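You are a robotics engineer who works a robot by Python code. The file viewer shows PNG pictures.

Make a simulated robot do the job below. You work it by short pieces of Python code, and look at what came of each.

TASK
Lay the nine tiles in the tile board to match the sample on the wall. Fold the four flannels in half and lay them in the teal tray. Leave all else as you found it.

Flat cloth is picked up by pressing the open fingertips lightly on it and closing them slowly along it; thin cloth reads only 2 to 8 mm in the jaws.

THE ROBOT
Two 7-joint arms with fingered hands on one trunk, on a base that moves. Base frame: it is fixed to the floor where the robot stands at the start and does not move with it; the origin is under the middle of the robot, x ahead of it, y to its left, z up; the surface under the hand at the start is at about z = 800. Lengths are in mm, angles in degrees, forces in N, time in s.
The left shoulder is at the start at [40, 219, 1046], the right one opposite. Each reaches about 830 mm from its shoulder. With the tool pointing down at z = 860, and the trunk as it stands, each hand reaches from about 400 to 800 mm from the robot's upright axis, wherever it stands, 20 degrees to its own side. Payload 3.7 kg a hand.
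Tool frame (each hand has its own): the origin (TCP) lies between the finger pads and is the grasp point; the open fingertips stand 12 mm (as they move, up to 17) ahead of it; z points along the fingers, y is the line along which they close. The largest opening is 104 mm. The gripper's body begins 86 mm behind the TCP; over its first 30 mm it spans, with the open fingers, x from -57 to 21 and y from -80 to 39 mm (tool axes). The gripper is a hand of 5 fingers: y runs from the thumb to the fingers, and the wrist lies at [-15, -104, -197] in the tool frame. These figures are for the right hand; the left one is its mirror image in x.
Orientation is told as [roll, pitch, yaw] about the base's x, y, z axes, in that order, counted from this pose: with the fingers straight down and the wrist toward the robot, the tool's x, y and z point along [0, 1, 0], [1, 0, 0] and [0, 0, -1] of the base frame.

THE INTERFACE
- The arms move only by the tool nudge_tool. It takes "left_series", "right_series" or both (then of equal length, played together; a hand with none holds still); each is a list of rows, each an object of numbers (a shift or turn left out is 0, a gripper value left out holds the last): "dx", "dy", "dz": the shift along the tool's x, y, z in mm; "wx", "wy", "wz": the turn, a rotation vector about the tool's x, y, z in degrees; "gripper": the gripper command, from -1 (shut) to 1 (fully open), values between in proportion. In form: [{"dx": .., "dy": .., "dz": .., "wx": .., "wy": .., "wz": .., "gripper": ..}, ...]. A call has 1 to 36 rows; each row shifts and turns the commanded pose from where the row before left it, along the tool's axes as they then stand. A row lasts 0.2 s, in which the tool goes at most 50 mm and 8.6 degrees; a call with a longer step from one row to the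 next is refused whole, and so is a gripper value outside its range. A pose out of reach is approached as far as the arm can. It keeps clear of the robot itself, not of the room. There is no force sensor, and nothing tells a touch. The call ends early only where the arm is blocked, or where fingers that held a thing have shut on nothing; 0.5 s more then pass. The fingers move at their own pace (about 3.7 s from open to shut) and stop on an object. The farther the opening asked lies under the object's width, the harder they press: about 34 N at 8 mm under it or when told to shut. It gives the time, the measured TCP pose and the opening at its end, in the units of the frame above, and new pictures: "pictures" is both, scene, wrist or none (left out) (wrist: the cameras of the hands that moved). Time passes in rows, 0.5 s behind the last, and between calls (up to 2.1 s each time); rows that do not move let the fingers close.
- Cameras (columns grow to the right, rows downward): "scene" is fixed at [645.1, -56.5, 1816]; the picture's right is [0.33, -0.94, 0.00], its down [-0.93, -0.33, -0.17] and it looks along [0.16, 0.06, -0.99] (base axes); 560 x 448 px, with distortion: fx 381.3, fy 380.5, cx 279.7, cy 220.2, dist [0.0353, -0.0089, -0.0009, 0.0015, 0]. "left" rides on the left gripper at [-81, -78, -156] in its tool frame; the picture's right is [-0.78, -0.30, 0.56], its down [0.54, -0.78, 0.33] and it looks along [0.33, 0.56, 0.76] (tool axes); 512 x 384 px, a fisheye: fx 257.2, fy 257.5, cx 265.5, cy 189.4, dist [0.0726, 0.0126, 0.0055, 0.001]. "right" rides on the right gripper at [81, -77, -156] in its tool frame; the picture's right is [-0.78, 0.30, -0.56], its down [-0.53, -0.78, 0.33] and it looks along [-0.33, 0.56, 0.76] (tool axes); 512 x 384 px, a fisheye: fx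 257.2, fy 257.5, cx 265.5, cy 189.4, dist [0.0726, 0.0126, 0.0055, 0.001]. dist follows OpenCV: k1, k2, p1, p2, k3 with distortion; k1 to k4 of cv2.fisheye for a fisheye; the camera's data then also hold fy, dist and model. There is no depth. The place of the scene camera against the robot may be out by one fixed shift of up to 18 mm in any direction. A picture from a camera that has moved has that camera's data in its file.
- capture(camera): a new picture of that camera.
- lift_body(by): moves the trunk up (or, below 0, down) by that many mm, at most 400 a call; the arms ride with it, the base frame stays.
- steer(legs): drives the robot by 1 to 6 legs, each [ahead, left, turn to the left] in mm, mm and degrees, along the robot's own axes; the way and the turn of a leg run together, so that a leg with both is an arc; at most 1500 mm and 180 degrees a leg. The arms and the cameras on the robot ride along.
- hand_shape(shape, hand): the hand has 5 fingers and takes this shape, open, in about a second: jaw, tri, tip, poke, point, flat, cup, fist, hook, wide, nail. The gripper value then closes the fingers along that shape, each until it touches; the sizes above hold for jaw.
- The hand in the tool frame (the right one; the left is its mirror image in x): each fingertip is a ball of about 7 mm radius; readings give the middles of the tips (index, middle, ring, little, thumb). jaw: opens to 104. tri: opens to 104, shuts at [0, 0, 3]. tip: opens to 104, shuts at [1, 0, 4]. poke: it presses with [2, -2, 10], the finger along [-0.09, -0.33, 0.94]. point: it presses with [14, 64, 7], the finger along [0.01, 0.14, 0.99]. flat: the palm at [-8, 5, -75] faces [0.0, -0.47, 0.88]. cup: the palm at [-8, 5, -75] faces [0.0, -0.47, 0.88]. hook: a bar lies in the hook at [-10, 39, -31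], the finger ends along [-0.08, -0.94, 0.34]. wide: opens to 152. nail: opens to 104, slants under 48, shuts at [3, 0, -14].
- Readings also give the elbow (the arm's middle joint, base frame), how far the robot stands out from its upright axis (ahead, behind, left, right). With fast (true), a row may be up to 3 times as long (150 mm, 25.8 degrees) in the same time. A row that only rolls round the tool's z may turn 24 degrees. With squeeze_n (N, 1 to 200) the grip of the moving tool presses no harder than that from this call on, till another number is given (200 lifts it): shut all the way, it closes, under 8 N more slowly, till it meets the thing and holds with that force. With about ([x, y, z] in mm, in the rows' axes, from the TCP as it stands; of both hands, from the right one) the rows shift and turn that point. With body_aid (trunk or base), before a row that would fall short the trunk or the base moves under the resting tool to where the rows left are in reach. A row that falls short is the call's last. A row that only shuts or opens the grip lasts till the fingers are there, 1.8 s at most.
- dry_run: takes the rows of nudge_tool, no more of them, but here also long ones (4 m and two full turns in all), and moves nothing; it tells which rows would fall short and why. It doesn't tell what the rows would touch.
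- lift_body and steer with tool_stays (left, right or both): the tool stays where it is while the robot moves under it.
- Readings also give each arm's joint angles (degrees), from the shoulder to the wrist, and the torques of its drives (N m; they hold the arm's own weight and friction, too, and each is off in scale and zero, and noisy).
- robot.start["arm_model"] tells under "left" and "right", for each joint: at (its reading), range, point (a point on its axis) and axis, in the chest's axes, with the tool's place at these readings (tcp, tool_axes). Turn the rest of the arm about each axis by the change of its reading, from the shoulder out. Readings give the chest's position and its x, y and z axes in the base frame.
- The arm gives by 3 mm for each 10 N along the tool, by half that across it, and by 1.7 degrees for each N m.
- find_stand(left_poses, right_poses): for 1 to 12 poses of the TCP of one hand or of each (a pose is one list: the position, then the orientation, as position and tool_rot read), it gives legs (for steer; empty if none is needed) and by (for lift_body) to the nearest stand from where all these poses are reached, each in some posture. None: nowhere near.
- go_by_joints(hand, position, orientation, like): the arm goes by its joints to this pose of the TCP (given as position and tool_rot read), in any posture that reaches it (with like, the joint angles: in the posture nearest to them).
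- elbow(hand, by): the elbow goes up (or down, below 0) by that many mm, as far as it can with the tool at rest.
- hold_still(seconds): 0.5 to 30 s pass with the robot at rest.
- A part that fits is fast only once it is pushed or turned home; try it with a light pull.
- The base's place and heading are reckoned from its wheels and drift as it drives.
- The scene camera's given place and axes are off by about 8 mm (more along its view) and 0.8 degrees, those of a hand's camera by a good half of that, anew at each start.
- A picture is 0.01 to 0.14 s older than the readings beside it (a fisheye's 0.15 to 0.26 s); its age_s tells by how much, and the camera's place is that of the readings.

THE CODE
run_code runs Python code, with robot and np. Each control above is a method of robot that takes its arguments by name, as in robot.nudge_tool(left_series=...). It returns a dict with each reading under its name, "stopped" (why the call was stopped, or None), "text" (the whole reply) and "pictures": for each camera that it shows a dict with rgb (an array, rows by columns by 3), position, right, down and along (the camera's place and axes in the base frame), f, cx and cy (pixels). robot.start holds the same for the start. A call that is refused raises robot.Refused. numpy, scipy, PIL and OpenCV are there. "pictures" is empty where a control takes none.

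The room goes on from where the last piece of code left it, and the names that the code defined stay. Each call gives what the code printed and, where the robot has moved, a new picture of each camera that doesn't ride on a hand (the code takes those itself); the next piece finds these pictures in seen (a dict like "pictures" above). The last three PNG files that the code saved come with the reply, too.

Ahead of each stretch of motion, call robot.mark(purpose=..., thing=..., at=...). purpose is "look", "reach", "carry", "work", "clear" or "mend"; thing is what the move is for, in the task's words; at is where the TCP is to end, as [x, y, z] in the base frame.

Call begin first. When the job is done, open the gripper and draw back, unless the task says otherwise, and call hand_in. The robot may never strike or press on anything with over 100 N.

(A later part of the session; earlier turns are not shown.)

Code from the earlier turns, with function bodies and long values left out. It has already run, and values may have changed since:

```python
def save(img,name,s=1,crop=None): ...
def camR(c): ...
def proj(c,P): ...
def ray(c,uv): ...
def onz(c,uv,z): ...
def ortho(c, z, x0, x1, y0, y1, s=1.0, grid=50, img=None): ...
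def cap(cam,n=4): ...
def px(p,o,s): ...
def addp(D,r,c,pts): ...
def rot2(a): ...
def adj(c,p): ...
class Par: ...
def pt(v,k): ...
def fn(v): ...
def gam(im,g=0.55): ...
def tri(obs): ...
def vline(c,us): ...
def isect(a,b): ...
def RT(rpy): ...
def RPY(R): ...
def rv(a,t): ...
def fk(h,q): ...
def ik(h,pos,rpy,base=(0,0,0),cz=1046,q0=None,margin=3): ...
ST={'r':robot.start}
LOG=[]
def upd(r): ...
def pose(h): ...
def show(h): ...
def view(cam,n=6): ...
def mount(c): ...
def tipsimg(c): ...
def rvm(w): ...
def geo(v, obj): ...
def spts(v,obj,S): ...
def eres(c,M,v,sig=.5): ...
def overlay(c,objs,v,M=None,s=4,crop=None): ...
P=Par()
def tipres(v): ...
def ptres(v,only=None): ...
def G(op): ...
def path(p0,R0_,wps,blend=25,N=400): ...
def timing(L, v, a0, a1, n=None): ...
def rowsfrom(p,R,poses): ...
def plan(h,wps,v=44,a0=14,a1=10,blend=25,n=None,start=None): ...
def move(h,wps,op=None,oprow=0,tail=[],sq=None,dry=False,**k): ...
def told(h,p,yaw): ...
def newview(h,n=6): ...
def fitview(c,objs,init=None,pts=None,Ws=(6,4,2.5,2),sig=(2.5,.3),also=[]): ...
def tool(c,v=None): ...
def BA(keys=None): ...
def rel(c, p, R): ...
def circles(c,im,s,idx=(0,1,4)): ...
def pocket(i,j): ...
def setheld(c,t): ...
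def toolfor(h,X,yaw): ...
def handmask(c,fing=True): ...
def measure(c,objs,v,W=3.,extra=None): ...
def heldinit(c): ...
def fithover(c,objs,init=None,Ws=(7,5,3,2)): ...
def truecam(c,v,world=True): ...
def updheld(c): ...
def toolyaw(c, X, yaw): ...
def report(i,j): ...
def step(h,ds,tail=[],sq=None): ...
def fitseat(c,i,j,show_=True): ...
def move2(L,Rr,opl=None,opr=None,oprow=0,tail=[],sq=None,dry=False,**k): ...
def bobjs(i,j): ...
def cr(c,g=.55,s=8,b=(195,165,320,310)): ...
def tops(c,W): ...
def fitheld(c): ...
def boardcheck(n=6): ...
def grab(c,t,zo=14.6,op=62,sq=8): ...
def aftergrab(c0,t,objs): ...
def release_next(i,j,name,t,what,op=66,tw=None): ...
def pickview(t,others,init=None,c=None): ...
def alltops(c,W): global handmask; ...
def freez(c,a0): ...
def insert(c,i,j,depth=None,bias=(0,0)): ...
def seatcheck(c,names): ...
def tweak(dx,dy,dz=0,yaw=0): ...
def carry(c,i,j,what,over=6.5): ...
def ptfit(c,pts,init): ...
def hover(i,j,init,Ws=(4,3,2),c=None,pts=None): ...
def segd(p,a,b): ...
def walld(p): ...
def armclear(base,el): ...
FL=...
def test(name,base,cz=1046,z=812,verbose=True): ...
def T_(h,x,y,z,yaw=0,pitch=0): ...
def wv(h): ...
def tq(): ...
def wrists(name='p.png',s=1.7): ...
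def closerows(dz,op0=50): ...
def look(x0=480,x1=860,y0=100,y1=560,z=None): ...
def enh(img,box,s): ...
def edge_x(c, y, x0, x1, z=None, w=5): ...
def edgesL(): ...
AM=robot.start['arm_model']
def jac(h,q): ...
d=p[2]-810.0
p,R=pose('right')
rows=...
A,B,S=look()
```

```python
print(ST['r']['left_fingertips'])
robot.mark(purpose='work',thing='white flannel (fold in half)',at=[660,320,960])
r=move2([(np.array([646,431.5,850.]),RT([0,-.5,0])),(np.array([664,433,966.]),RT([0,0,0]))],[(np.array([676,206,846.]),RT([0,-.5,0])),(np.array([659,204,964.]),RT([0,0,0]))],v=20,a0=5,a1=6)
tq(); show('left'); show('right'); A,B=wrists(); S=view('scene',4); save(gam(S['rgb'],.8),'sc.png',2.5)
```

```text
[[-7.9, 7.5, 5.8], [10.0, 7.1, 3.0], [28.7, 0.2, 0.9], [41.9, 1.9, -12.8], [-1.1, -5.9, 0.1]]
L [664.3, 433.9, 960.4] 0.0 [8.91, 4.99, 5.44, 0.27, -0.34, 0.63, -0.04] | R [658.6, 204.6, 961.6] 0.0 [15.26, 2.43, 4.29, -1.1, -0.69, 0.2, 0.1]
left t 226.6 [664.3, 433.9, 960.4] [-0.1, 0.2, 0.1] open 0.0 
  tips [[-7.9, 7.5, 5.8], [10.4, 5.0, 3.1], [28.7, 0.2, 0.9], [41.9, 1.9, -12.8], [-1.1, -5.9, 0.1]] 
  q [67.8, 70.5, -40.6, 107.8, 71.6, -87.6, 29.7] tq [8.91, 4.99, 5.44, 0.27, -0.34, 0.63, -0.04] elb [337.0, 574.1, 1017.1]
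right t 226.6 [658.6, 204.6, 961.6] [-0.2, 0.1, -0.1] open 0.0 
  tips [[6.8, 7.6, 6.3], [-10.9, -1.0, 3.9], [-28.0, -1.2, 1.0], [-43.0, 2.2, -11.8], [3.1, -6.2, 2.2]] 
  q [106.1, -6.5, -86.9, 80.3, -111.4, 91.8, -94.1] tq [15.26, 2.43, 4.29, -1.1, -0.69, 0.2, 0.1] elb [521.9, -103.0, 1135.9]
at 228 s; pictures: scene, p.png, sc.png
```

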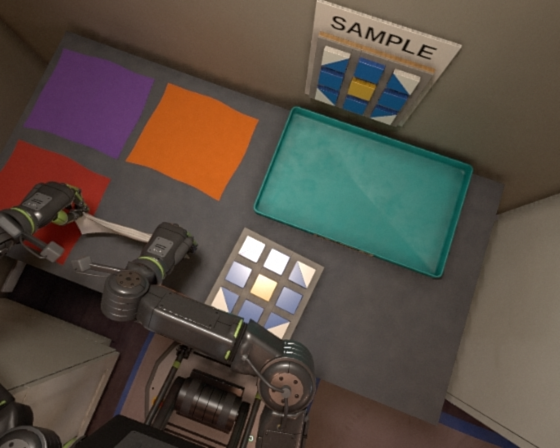

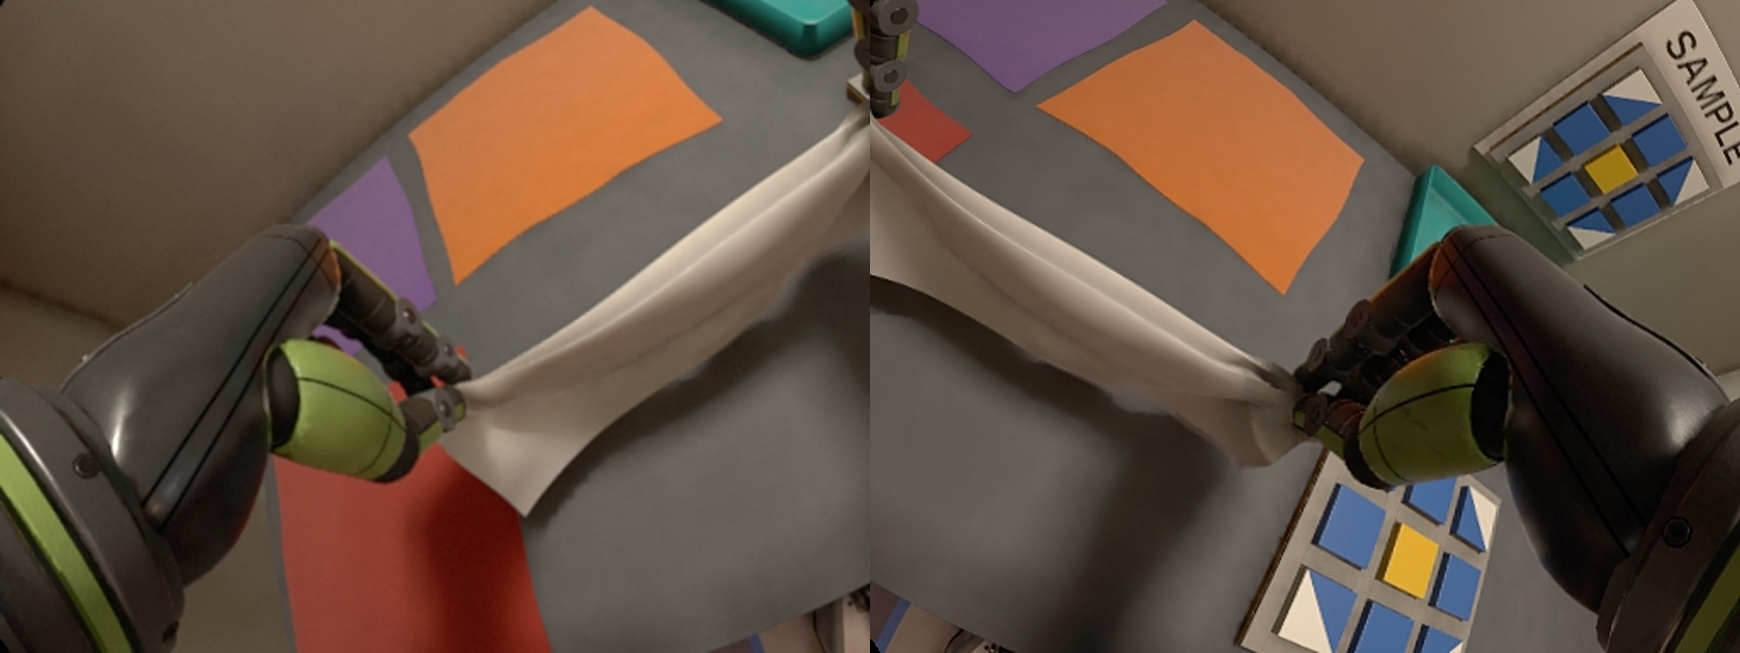

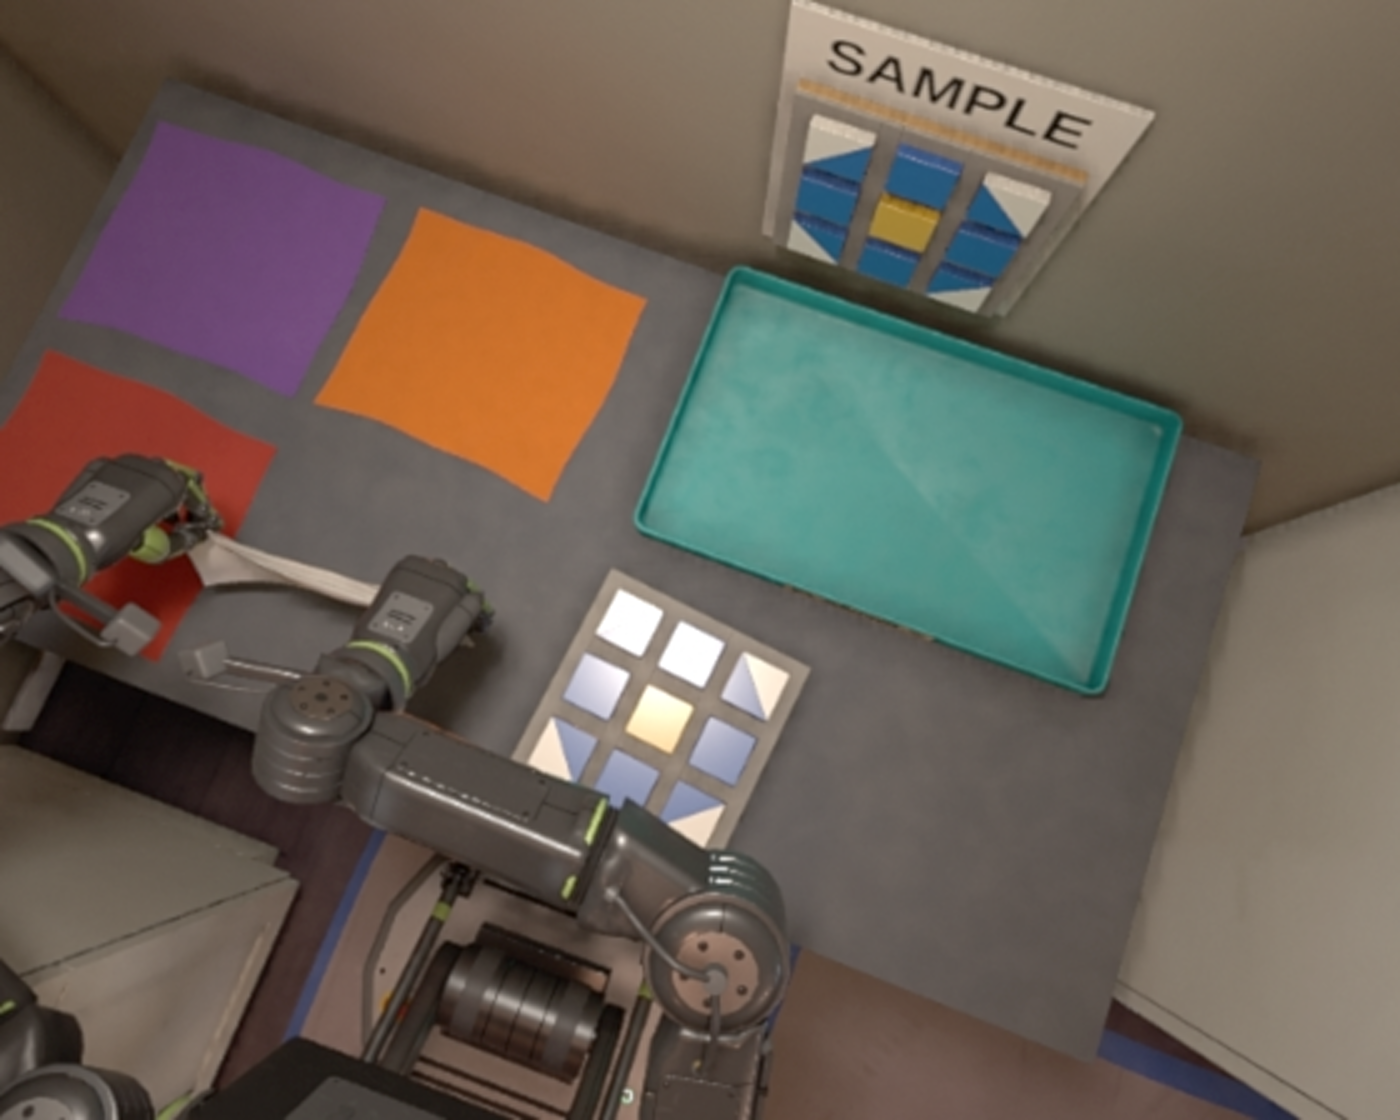

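```python
for xs,pt in (((1080,960),0),((1080,960),-25),((1000,850),0),((1110,1110),10)):
    L=[[xs[0],25,930,0,pt,0],[xs[1],25,820,0,pt,0]]; Rr=[[xs[0],-203,930,0,pt,0],[xs[1],-203,820,0,pt,0]]
    try:
        r=robot.find_stand(left_poses=L,right_poses=Rr); print(xs,pt,r['text'])
    except robot.Refused as e: print('ref',e)
prev=None
for l in LOG:
    b=l['robot x, y, heading']
    if prev is not None and np.hypot(b[0]-prev[1][0],b[1]-prev[1][1])>5: print('drive',prev,l['time_s'],b)
    prev=(l['time_s'],b)
```

```text
(1080, 960) 0 legs: [[300.0, 0.0, 0.0]]
by: 100.0
(1080, 960) -25 legs: [[225.0, -225.0, 0.0]]
by: 0.0
(1000, 850) 0 legs: [[225.0, -225.0, 0.0]]
by: 0.0
(1110, 1110) 10 legs: None
by: None
drive (1.8, [-2.9, 0.4, 0.1]) 4.0 [180.3, 59.8, -0.3]
at 228 s; pictures: scene
```

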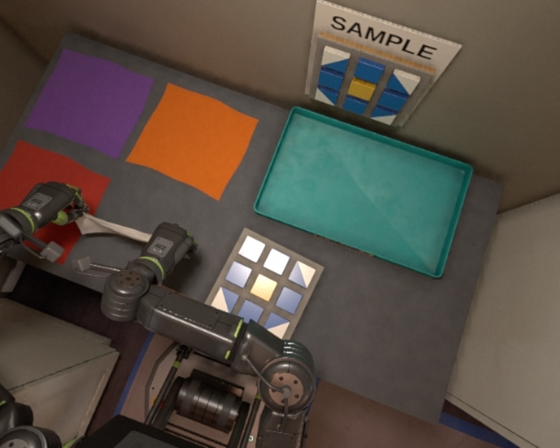

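```python
def fs(L=None,Rr=None):
    kw={}
    if L: kw['left_poses']=L
    if Rr: kw['right_poses']=Rr
    try: return robot.find_stand(**kw)['text'].replace('\n',' ')
    except robot.Refused as e: return 'ref '+str(e)
for x in (900,950,1000,1050,1100):
    for pt in (0,-20):
        print(x,pt,fs([[x,25,820,0,pt,0]],[[x,-203,820,0,pt,0]]),'| one hand',fs(None,[[x,-160,820,0,pt,0]]))
for k,(r_,l_,yaw) in FL.items(): print(k,fs([[*l_,812,0,0,yaw]],[[*r_,812,0,0,yaw]]))
st=robot.start['pictures']
save(np.concatenate([gam(st['left']['rgb'],.6),gam(st['right']['rgb'],.6)],1),'a.png',1.7)
print(st['left']['position'],st['right']['position'])
```

```text
900 0 legs: [[150.0, 0.0, 0.0]] by: 0.0 | one hand legs: [[150.0, 0.0, 0.0]] by: 0.0
900 -20 legs: [[150.0, 0.0, 0.0]] by: 0.0 | one hand legs: [[75.0, 0.0, 0.0]] by: 0.0
950 0 legs: [[225.0, 0.0, 0.0]] by: 0.0 | one hand legs: [[150.0, 0.0, 0.0]] by: 0.0
950 -20 legs: [[150.0, 0.0, 0.0]] by: 0.0 | one hand legs: [[75.0, 0.0, 0.0]] by: 0.0
1000 0 legs: [[225.0, -225.0, 0.0]] by: 0.0 | one hand legs: [[225.0, 0.0, 0.0]] by: 0.0
1000 -20 legs: [[225.0, 0.0, 0.0]] by: 0.0 | one hand legs: [[150.0, 0.0, 0.0]] by: 0.0
1050 0 legs: [[300.0, -75.0, 0.0]] by: 100.0 | one hand legs: [[225.0, 0.0, 0.0]] by: 0.0
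1050 -20 legs: [[225.0, -225.0, 0.0]] by: 0.0 | one hand legs: [[225.0, 0.0, 0.0]] by: 0.0
1100 0 legs: [[300.0, -150.0, 0.0]] by: 100.0 | one hand legs: [[300.0, 0.0, 0.0]] by: 100.0
1100 -20 legs: [[300.0, -75.0, 0.0]] by: 100.0 | one hand legs: [[225.0, 0.0, 0.0]] by: 0.0
white legs: [] by: 0.0
orange legs: [[225.0, 75.0, 0.0]] by: 0.0
red legs: [[150.0, 150.0, 0.0], [0.0, 0.0, 30.0]] by: 0.0
purple legs: [[300.0, 300.0, 0.0], [0.0, 0.0, 15.0]] by: 100.0
[ 482.9  108.8 1178.9] [ 459.7 -166.5 1169.6]
at 228 s; pictures: scene, a.png
```

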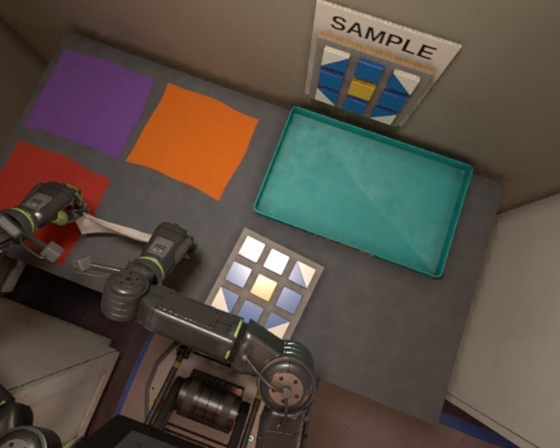

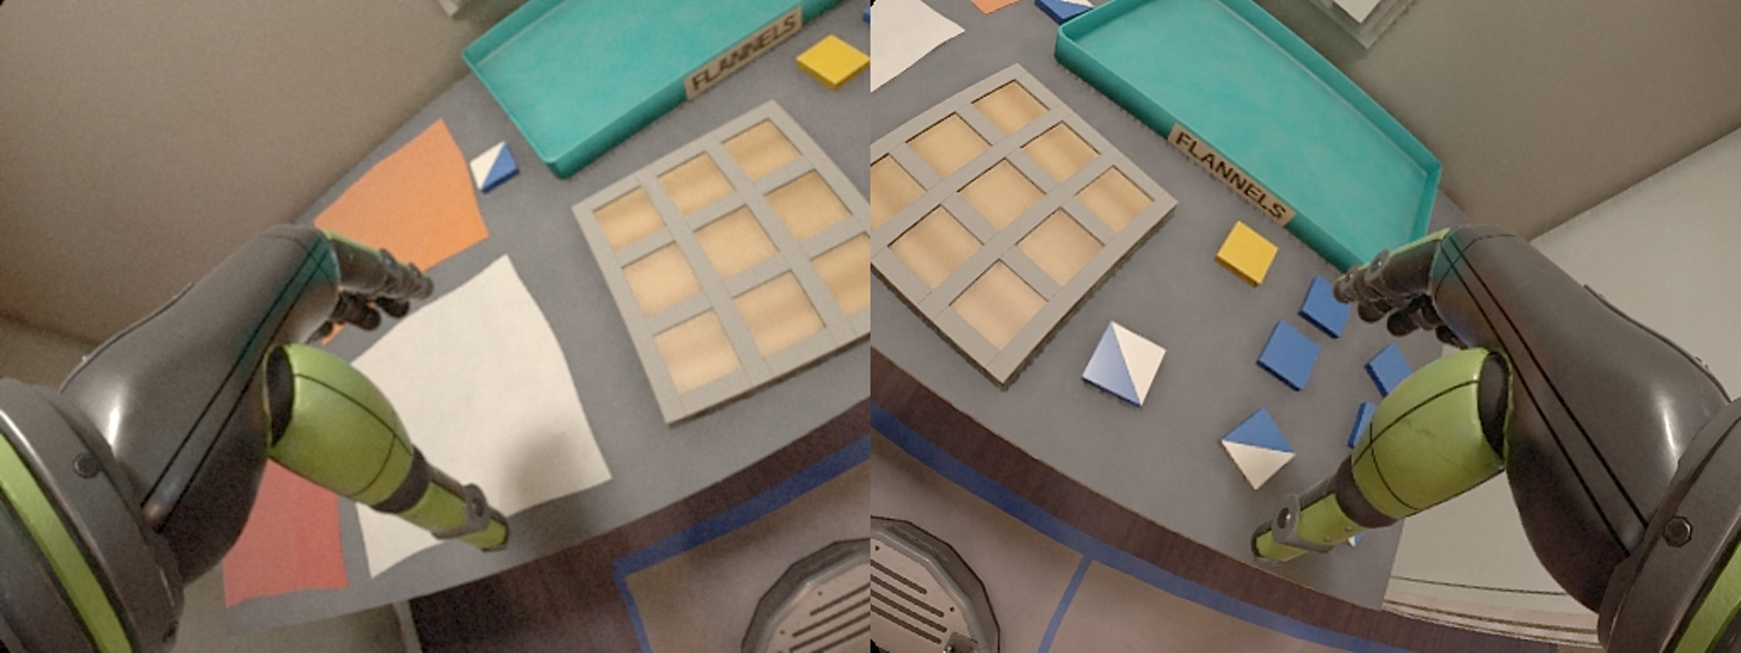

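```python
qL0=ST['r']['left_joint angles'];qR0=ST['r']['right_joint angles']
for base in ((340,-60,0),(350,-90,0),(370,-90,0)):
    print(base)
    ql,qr=qL0,qR0
    for x,z,pt in ((900,975,-10),(1080,935,-35),(1020,875,-22),(965,818,-10),(990,925,-15),(870,822,0)):
        a=ik('left',[x,24,z],[0,pt,0],base,1046,ql,4); b=ik('right',[x,-204,z],[0,pt,0],base,1046,qr,4); ql,qr=a[1],b[1]
        print('  ',x,z,pt,round(a[0],1),a[1].round(),a[2].round(),'|',round(b[0],1),b[1].round(),b[2].round())
print(AM['left']['range'],AM['right']['range'])
```

```text
(340, -60, 0)
   900 975 -10 0.0 [ 81.  26. -58. 103.  42. -99.  59.] [ 669.  281. 1010.] | 0.1 [ 104.   42.  -89.  106. -119.   77. -112.] [ 620. -475. 1110.]
   1080 935 -35 0.2 [ 74.  19. -65.  73.  12. -58.  60.] [675. 243. 973.] | 0.0 [  90.   30.  -93.   77. -157.   49. -103.] [ 663. -420. 1048.]
   1020 875 -22 0.2 [ 71.  22. -66.  83.  21. -69.  58.] [664. 262. 955.] | 0.2 [  90.   34.  -95.   87. -145.   56. -107.] [ 652. -439. 1044.]
   965 818 -10 0.1 [ 67.  24. -66.  89.  29. -77.  58.] [654. 272. 937.] | 0.1 [  88.   36.  -97.   92. -136.   60. -108.] [ 646. -449. 1034.]
   990 925 -15 0.3 [ 77.  22. -62.  86.  32. -81.  53.] [672. 262. 986.] | 0.2 [  97.   35.  -93.   90. -130.   64. -115.] [ 646. -446. 1079.]
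   870 822 0 0.1 [ 65.  28. -64. 105.  37. -93.  63.] [643. 294. 934.] | 0.1 [  91.   42.  -96.  109. -127.   71. -106.] [ 625. -478. 1048.]
(350, -90, 0)
   900 975 -10 0.2 [ 79.  31. -56. 107.  44. -99.  57.] [ 666.  277. 1006.] | 0.0 [ 105.   38.  -89.  107. -120.   80. -108.] [ 642. -486. 1116.]
   1080 935 -35 0.1 [ 72.  24. -63.  79.  13. -58.  58.] [674. 240. 965.] | 0.0 [  91.   27.  -94.   79. -158.   53. -100.] [ 679. -436. 1053.]
   1020 875 -22 0.1 [ 69.  27. -63.  88.  22. -69.  57.] [662. 258. 950.] | 0.1 [  90.   31.  -96.   88. -146.   59. -103.] [ 671. -454. 1047.]
   965 818 -10 0.1 [ 65.  29. -64.  93.  30. -77.  57.] [650. 268. 933.] | 0.1 [  88.   33.  -97.   93. -138.   64. -104.] [ 665. -463. 1036.]
   990 925 -15 0.3 [ 75.  27. -60.  91.  34. -81.  52.] [671. 259. 981.] | 0.2 [  97.   32.  -93.   91. -131.   67. -111.] [ 665. -460. 1083.]
   870 822 0 0.1 [ 63.  34. -62. 110.  39. -92.  62.] [637. 291. 933.] | 0.1 [  91.   38.  -97.  110. -128.   74. -101.] [ 650. -489. 1049.]
(370, -90, 0)
   900 975 -10 0.2 [  79.   32.  -56.  112.   45. -101.   60.] [ 683.  283. 1006.] | 0.0 [ 106.   39.  -89.  112. -120.   82. -105.] [ 657. -493. 1117.]
   1080 935 -35 0.1 [ 71.  26. -64.  85.  12. -62.  60.] [689. 252. 963.] | 0.1 [  92.   30.  -95.   85. -159.   56.  -98.] [ 693. -448. 1055.]
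   1020 875 -22 0.1 [ 68.  29. -64.  94.  22. -72.  59.] [676. 269. 948.] | 0.1 [  91.   33.  -96.   94. -148.   62. -100.] [ 685. -464. 1049.]
   965 818 -10 0.1 [ 64.  31. -65.  99.  29. -79.  59.] [664. 278. 932.] | 0.1 [  88.   34.  -98.   99. -139.   66. -102.] [ 680. -472. 1037.]
   990 925 -15 0.3 [ 74.  29. -61.  96.  34. -84.  55.] [686. 268. 979.] | 0.2 [  98.   34.  -93.   96. -132.   69. -108.] [ 680. -469. 1084.]
   870 822 0 0.1 [ 63.  35. -63. 114.  39. -94.  64.] [652. 297. 932.] | 0.1 [  91.   39.  -97.  114. -128.   76.  -99.] [ 665. -495. 1050.]
[[-66.0, 170.0], [-23.0, 147.0], [-147.0, 147.0], [2.0, 144.0], [-164.0, 164.0], [-115.0, 115.0], [-172.0, 172.0]] [[-66.0, 170.0], [-23.0, 147.0], [-147.0, 147.0], [2.0, 144.0], [-164.0, 164.0], [-115.0, 115.0], [-172.0, 172.0]]
at 228 s; pictures: none, as the robot has not moved
```

```python
robot.mark(purpose='carry',thing='white flannel',at=[880,-90,990])
r=move2([(np.array([680,400,990.]),RT([0,-3,0])),(np.array([720,145,995.]),RT([0,-15,0]))],[(np.array([677,171.5,990.]),RT([0,-3,0])),(np.array([715,-83,993.]),RT([0,-15,0]))],v=32,a0=8,a1=7)
tq()
if not r['stopped']:
    r=upd(robot.steer(legs=[[160,-120,0]])); tq(); print(r['robot x, y, heading'])
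A,B=wrists(); S=view('scene',4); save(gam(S['rgb'],.8),'sc.png',2.5)
```

```text
L [718.8, 144.4, 995.4] 0.0 [13.34, 0.96, 5.28, -0.2, -0.76, 0.42, -0.03] | R [716.6, -82.5, 993.4] 0.0 [13.59, -0.7, 4.89, -1.59, -0.84, -0.05, 0.09]
L [875.0, 24.0, 995.0] 0.0 [14.15, 0.89, 5.49, 0.01, -0.82, 0.38, -0.02] | R [872.4, -203.7, 993.3] 0.0 [14.3, -0.06, 5.09, -1.19, -0.85, -0.03, 0.09]
[337.1, -61.2, 0.1]
at 235 s; pictures: scene, p.png, sc.png
```

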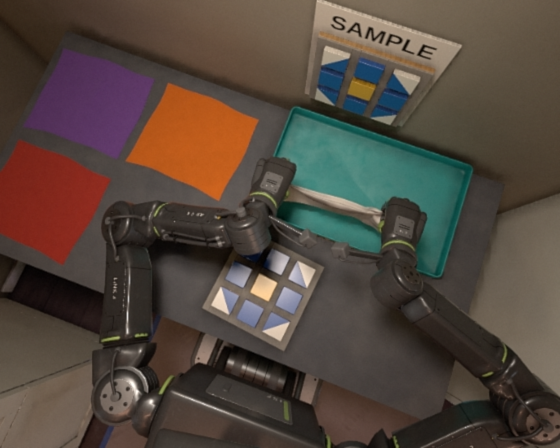

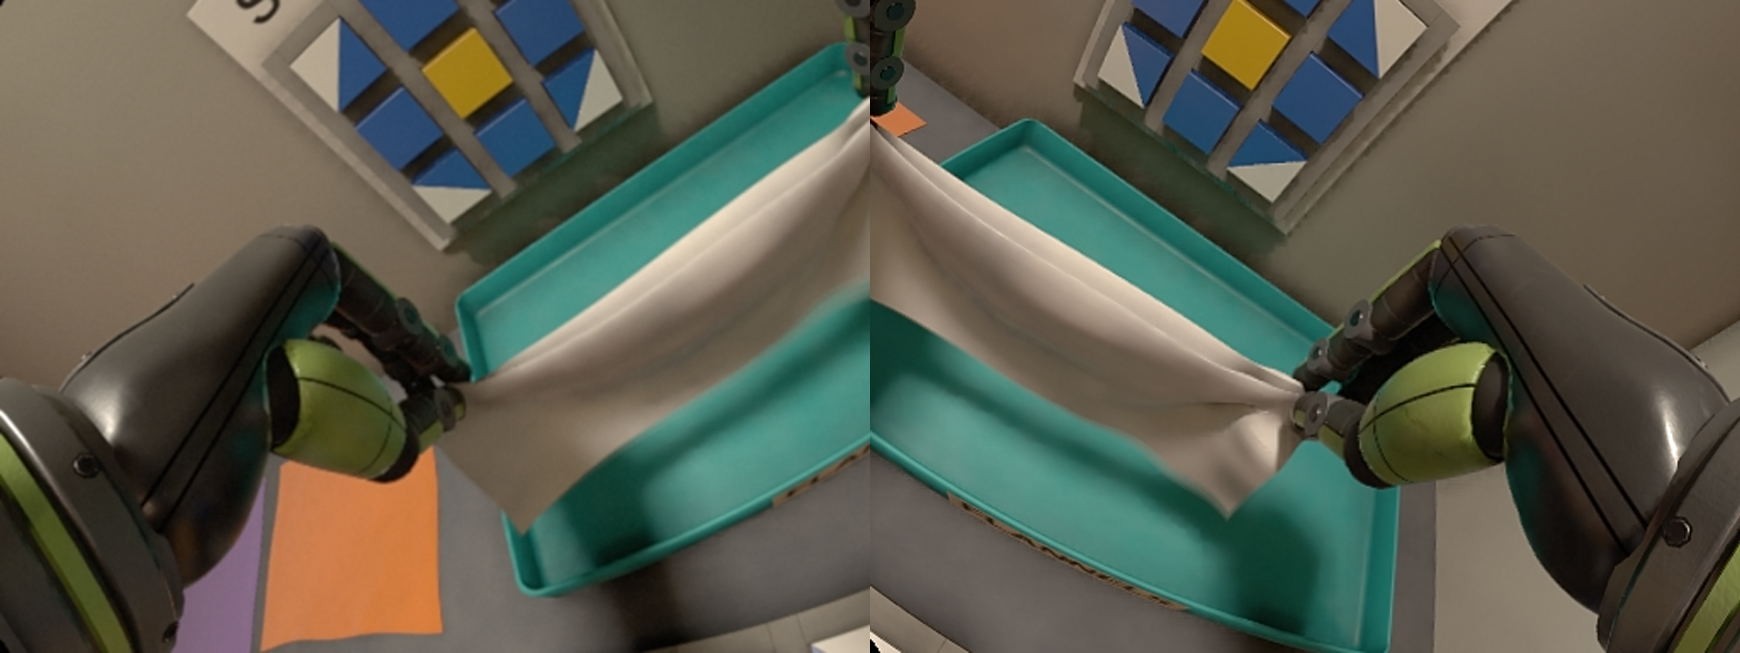

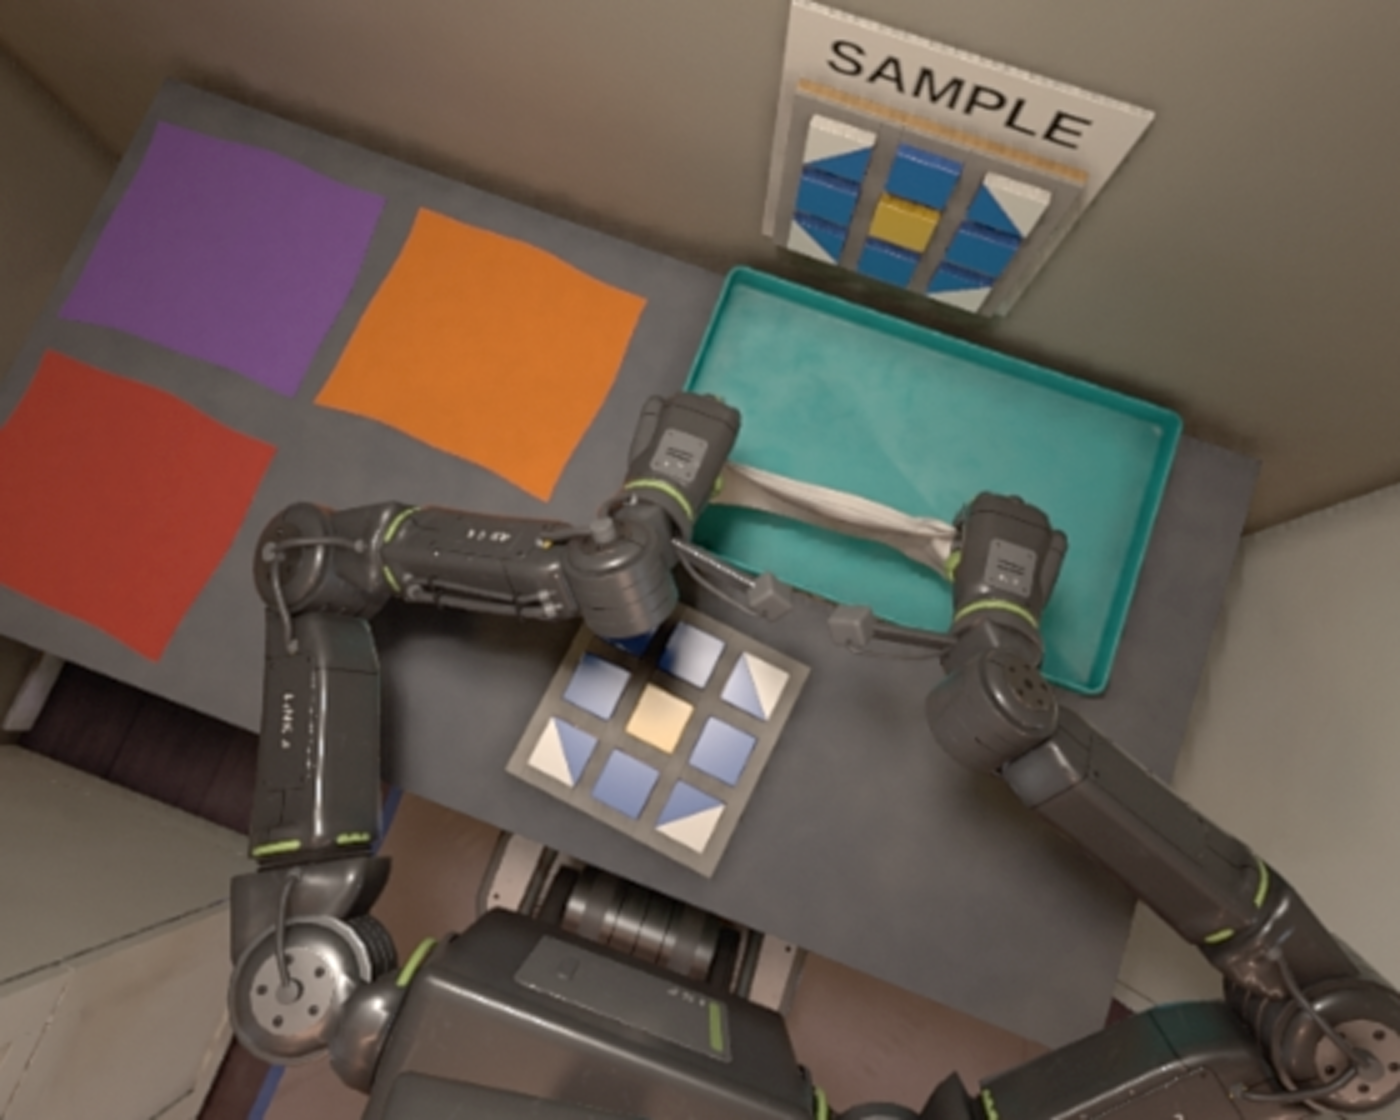

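```python
print(ST['r']['left_elbow'],ST['r']['right_elbow'],ST['r']['chest position'])
def look3(x0,x1,y0,y1,z,name='s.png',ims=None):
    A,B,S=ims or (wv('left'),wv('right'),view('scene',6))
    s=640/(y1-y0); save(np.concatenate([ortho(truecam(c,P.v),z,x0,x1,y0,y1,s) for c in (A,S,B)],1),name); return A,B,S
A,B,S=look3(760,1170,-460,140,838)
for c in (A,S,B):
    print(c['cam'],'near rim',[edge_x(c,y,790,830,838) for y in (40,-30,-300,-350)],'far',[edge_x(c,y,1100,1135,838) for y in (40,-30,-250,-350)])
```

```text
[666.0, 290.0, 1019.0] [608.0, -486.9, 1116.2] [340.4, -61.2, 1043.6]
left near rim [817.5, 811.8, 813.2, 816.0] far [1123.8, 1122.8, 1119.5, 1118.8]
scene near rim [816.2, 799.5, 821.5, 808.2] far [1124.2, 1123.8, 1120.8, 1119.2]
right near rim [792.0, 811.2, 811.8, 807.8] far [1119.5, 1119.0, 1117.8, 1122.2]
at 235 s; pictures: s.png
```

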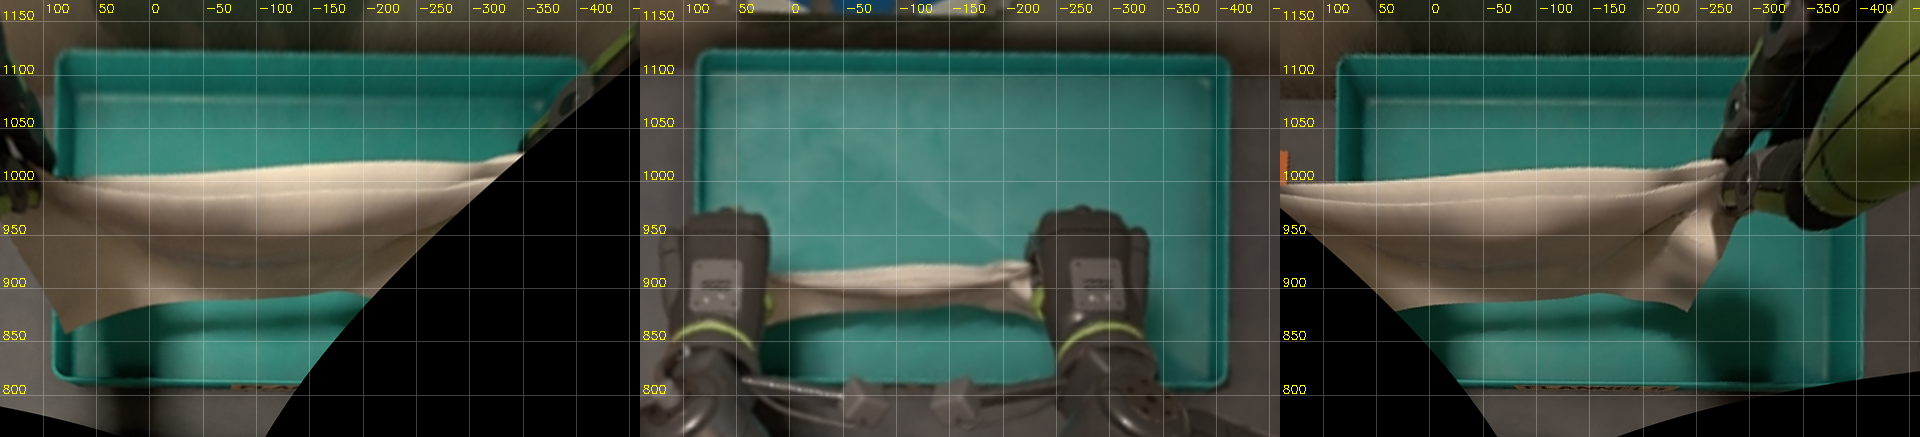

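```python
def both(x,z,pt,yc=-90,w=228,yaw=0):
    d=rot2(yaw)@np.array([0,w/2]) if yaw else np.array([0,w/2])
    return T_('left',x+d[0],yc+d[1],z,yaw,pt),T_('right',x-d[0],yc-d[1],z,yaw,pt)
def mv(pts,yc=-90,w=228,**k):
    W=[both(*p,yc=yc,w=w) for p in pts]
    return move2([a for a,b in W],[b for a,b in W],**k)
robot.mark(purpose='carry',thing='white flannel',at=[958,-90,822])
r=mv([(1020,975,-27),(1074,940,-33)],v=26,a0=8,a1=5); tq()
A,B=wrists('a.png')
r=mv([(1066,915,-30),(1000,858,-20),(958,826,-10)],v=14,a0=5,a1=4); tq()
A,B=wrists(); look3(860,1140,-300,120,804,ims=(A,B,view('scene',6)))
```

```text
L [1077.9, 24.5, 941.7] 0.0 [17.0, 0.38, 5.18, 1.76, -0.96, 0.37, 0.0] | R [1073.6, -205.3, 938.8] 0.0 [17.85, 0.52, 4.98, -0.48, -0.83, -0.08, 0.02]
L [962.3, 25.5, 828.6] 0.0 [14.47, 0.76, 4.44, 0.82, -0.46, 0.16, -0.08] | R [956.8, -205.0, 825.0] 0.0 [16.08, 0.78, 5.09, -0.37, -0.71, -0.01, 0.0]
at 242 s; pictures: scene, a.png, p.png, s.png
```

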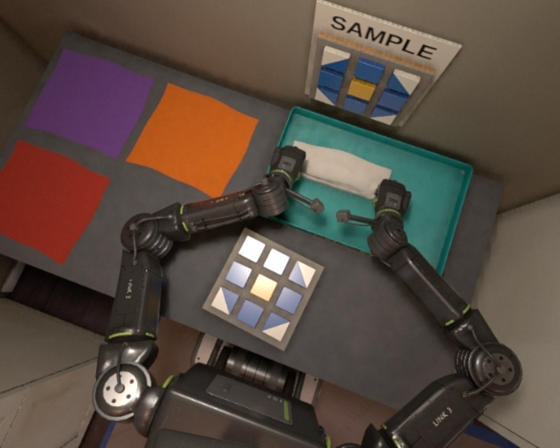

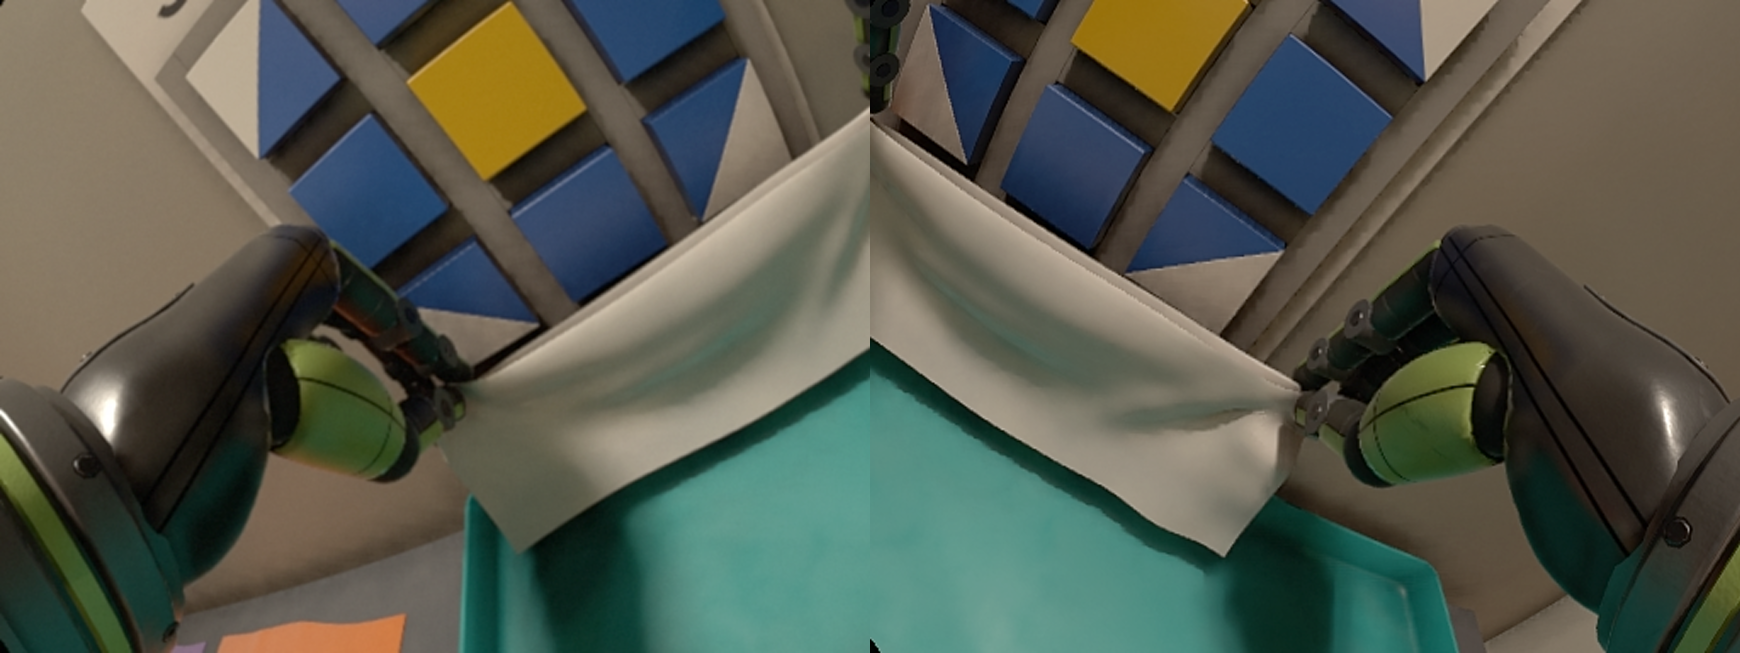

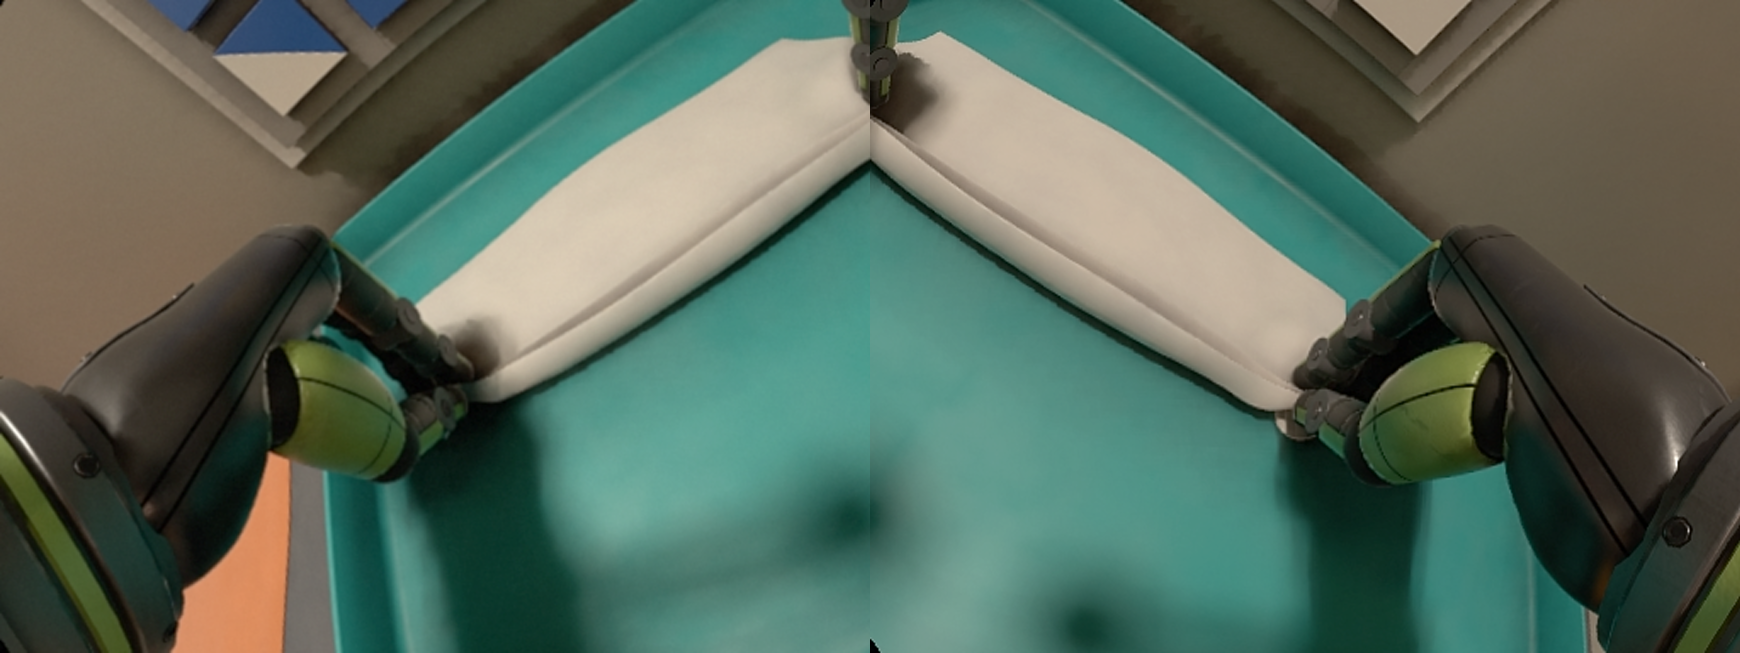

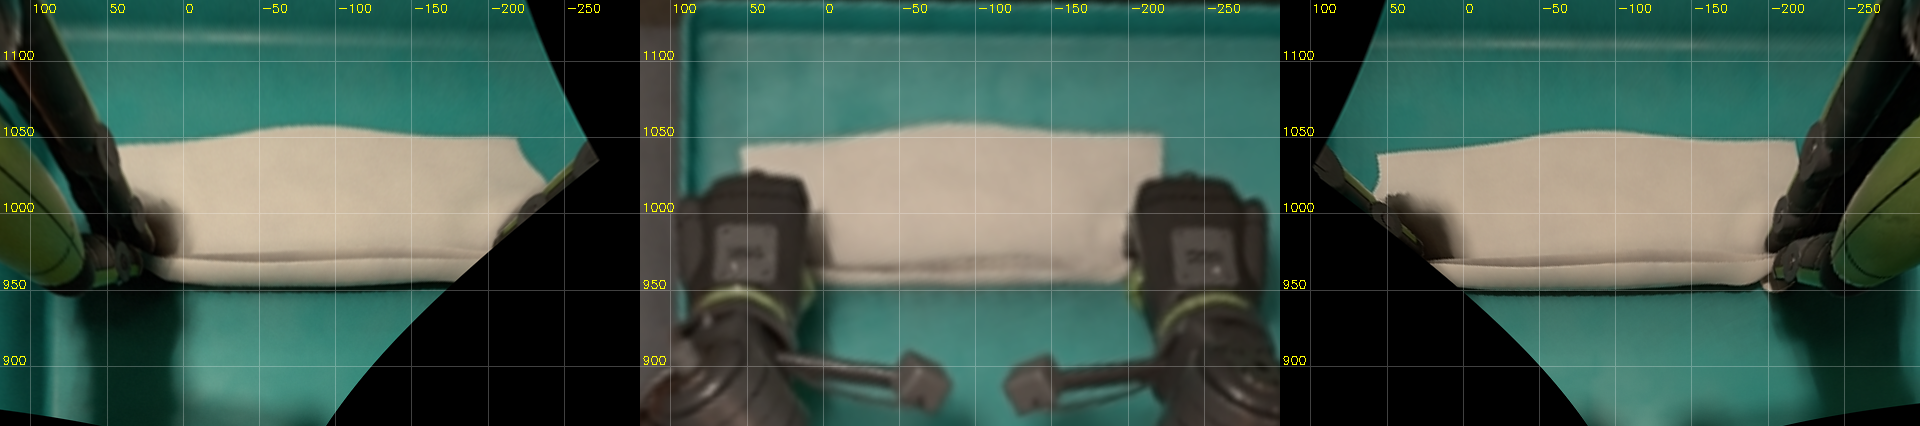

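```python
robot.mark(purpose='clear',thing='white flannel',at=[950,-90,822])
W=both(951,822,-10)
r=move2([W[0]],[W[1]],opl=24,opr=24,oprow=1,tail=[{},{},{}],v=6,a0=3,a1=3); tq(); show('left'); show('right')
upd(robot.hold_still(seconds=.5)); tq()
A,B=wrists(); look3(860,1140,-300,120,804,ims=(A,B,view('scene',6)))
```

```text
L [954.3, 24.6, 822.8] 25.8 [15.5, -0.36, 5.43, 1.53, -0.68, 0.42, 0.01] | R [950.7, -205.8, 820.6] 23.5 [16.35, 0.32, 5.37, 0.42, -0.65, -0.09, 0.08]
left t 244.0 [954.3, 24.6, 822.8] [0.1, -9.9, 0.1] open 25.8 
  tips [[-6.0, 20.4, 3.9], [10.9, 18.8, 3.7], [26.6, 18.6, -0.4], [43.3, 21.9, -12.6], [-0.2, -19.9, 3.3]] 
  q [68.1, 25.3, -67.0, 91.3, 29.7, -78.1, 59.4] tq [15.5, -0.36, 5.43, 1.53, -0.68, 0.42, 0.01] elb [654.0, 278.1, 942.1]
right t 244.0 [950.7, -205.8, 820.6] [-0.3, -9.9, -0.1] open 23.5 
  tips [[6.1, 19.0, 4.0], [-11.0, 18.3, 3.9], [-28.3, 15.8, -0.1], [-42.9, 18.3, -12.1], [0.1, -16.9, 1.5]] 
  q [88.0, 37.4, -95.6, 95.6, -136.9, 62.9, -107.8] tq [16.35, 0.32, 5.37, 0.42, -0.65, -0.09, 0.08] elb [642.0, -457.1, 1034.1]
L [954.3, 24.4, 822.9] 25.8 [14.96, -0.33, 5.88, 2.39, -0.66, 0.45, -0.03] | R [950.7, -205.7, 820.6] 22.3 [16.26, 0.53, 5.31, 0.44, -0.67, -0.11, 0.07]
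at 245 s; pictures: scene, p.png, s.png
```

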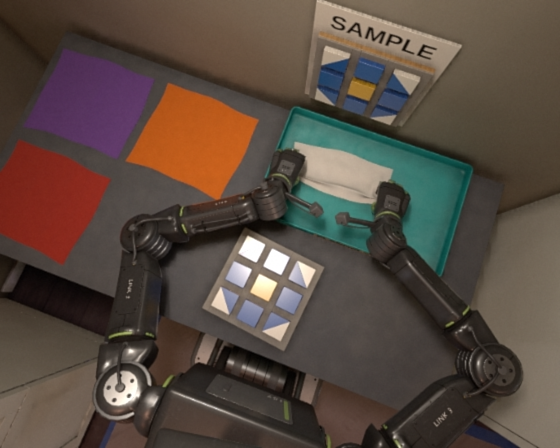

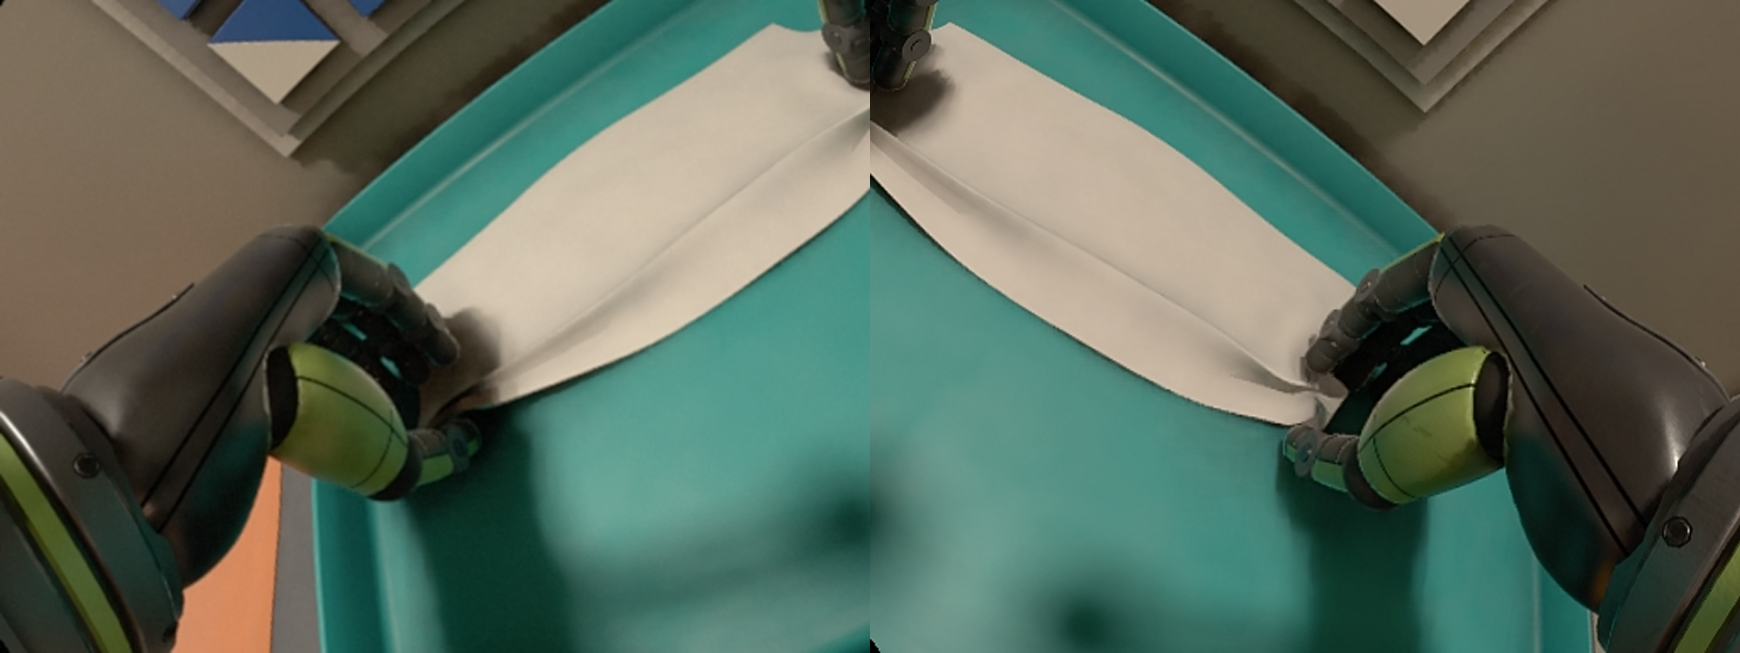

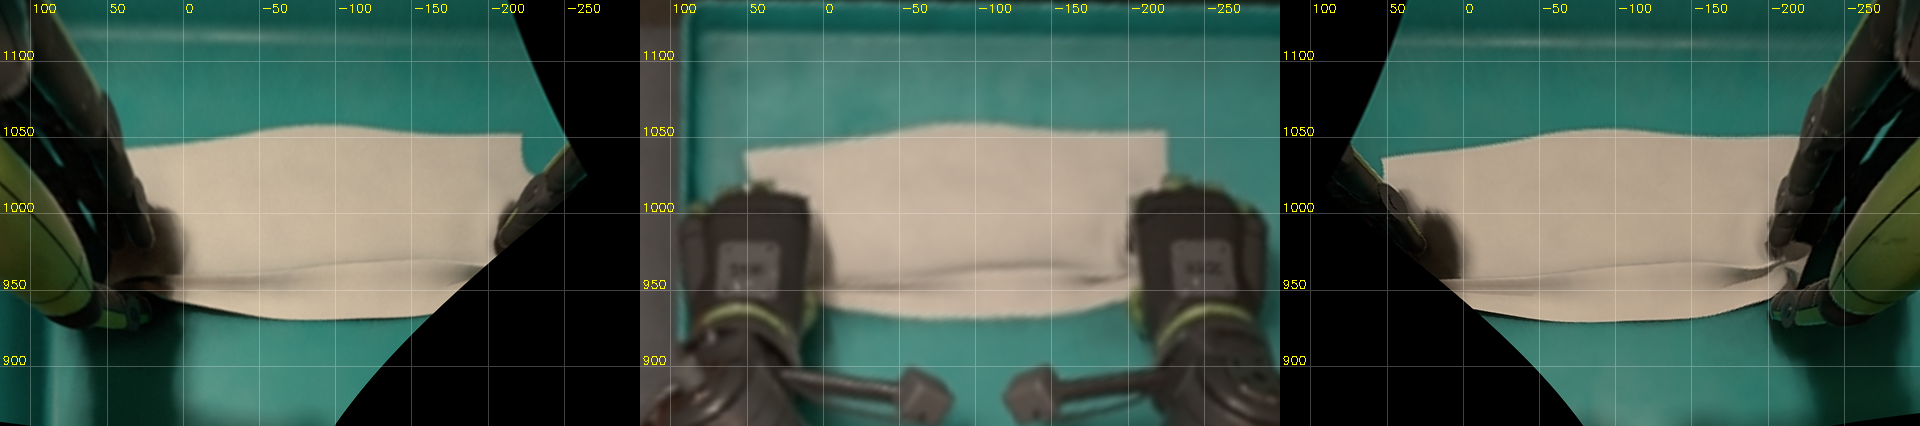

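```python
A=view('left',12);B=view('right',12)
save(np.concatenate([gam(enh(A['rgb'],(220,170,350,290),6),.5),gam(enh(B['rgb'],(180,170,310,290),6),.5)],1),'a.png')
save(np.concatenate([gam(enh(A['rgb'],(412,0,512,130),7),.7),gam(enh(B['rgb'],(0,0,100,130),7),.7)],1),'b.png')
```

```text
at 245 s; pictures: a.png, b.png
```

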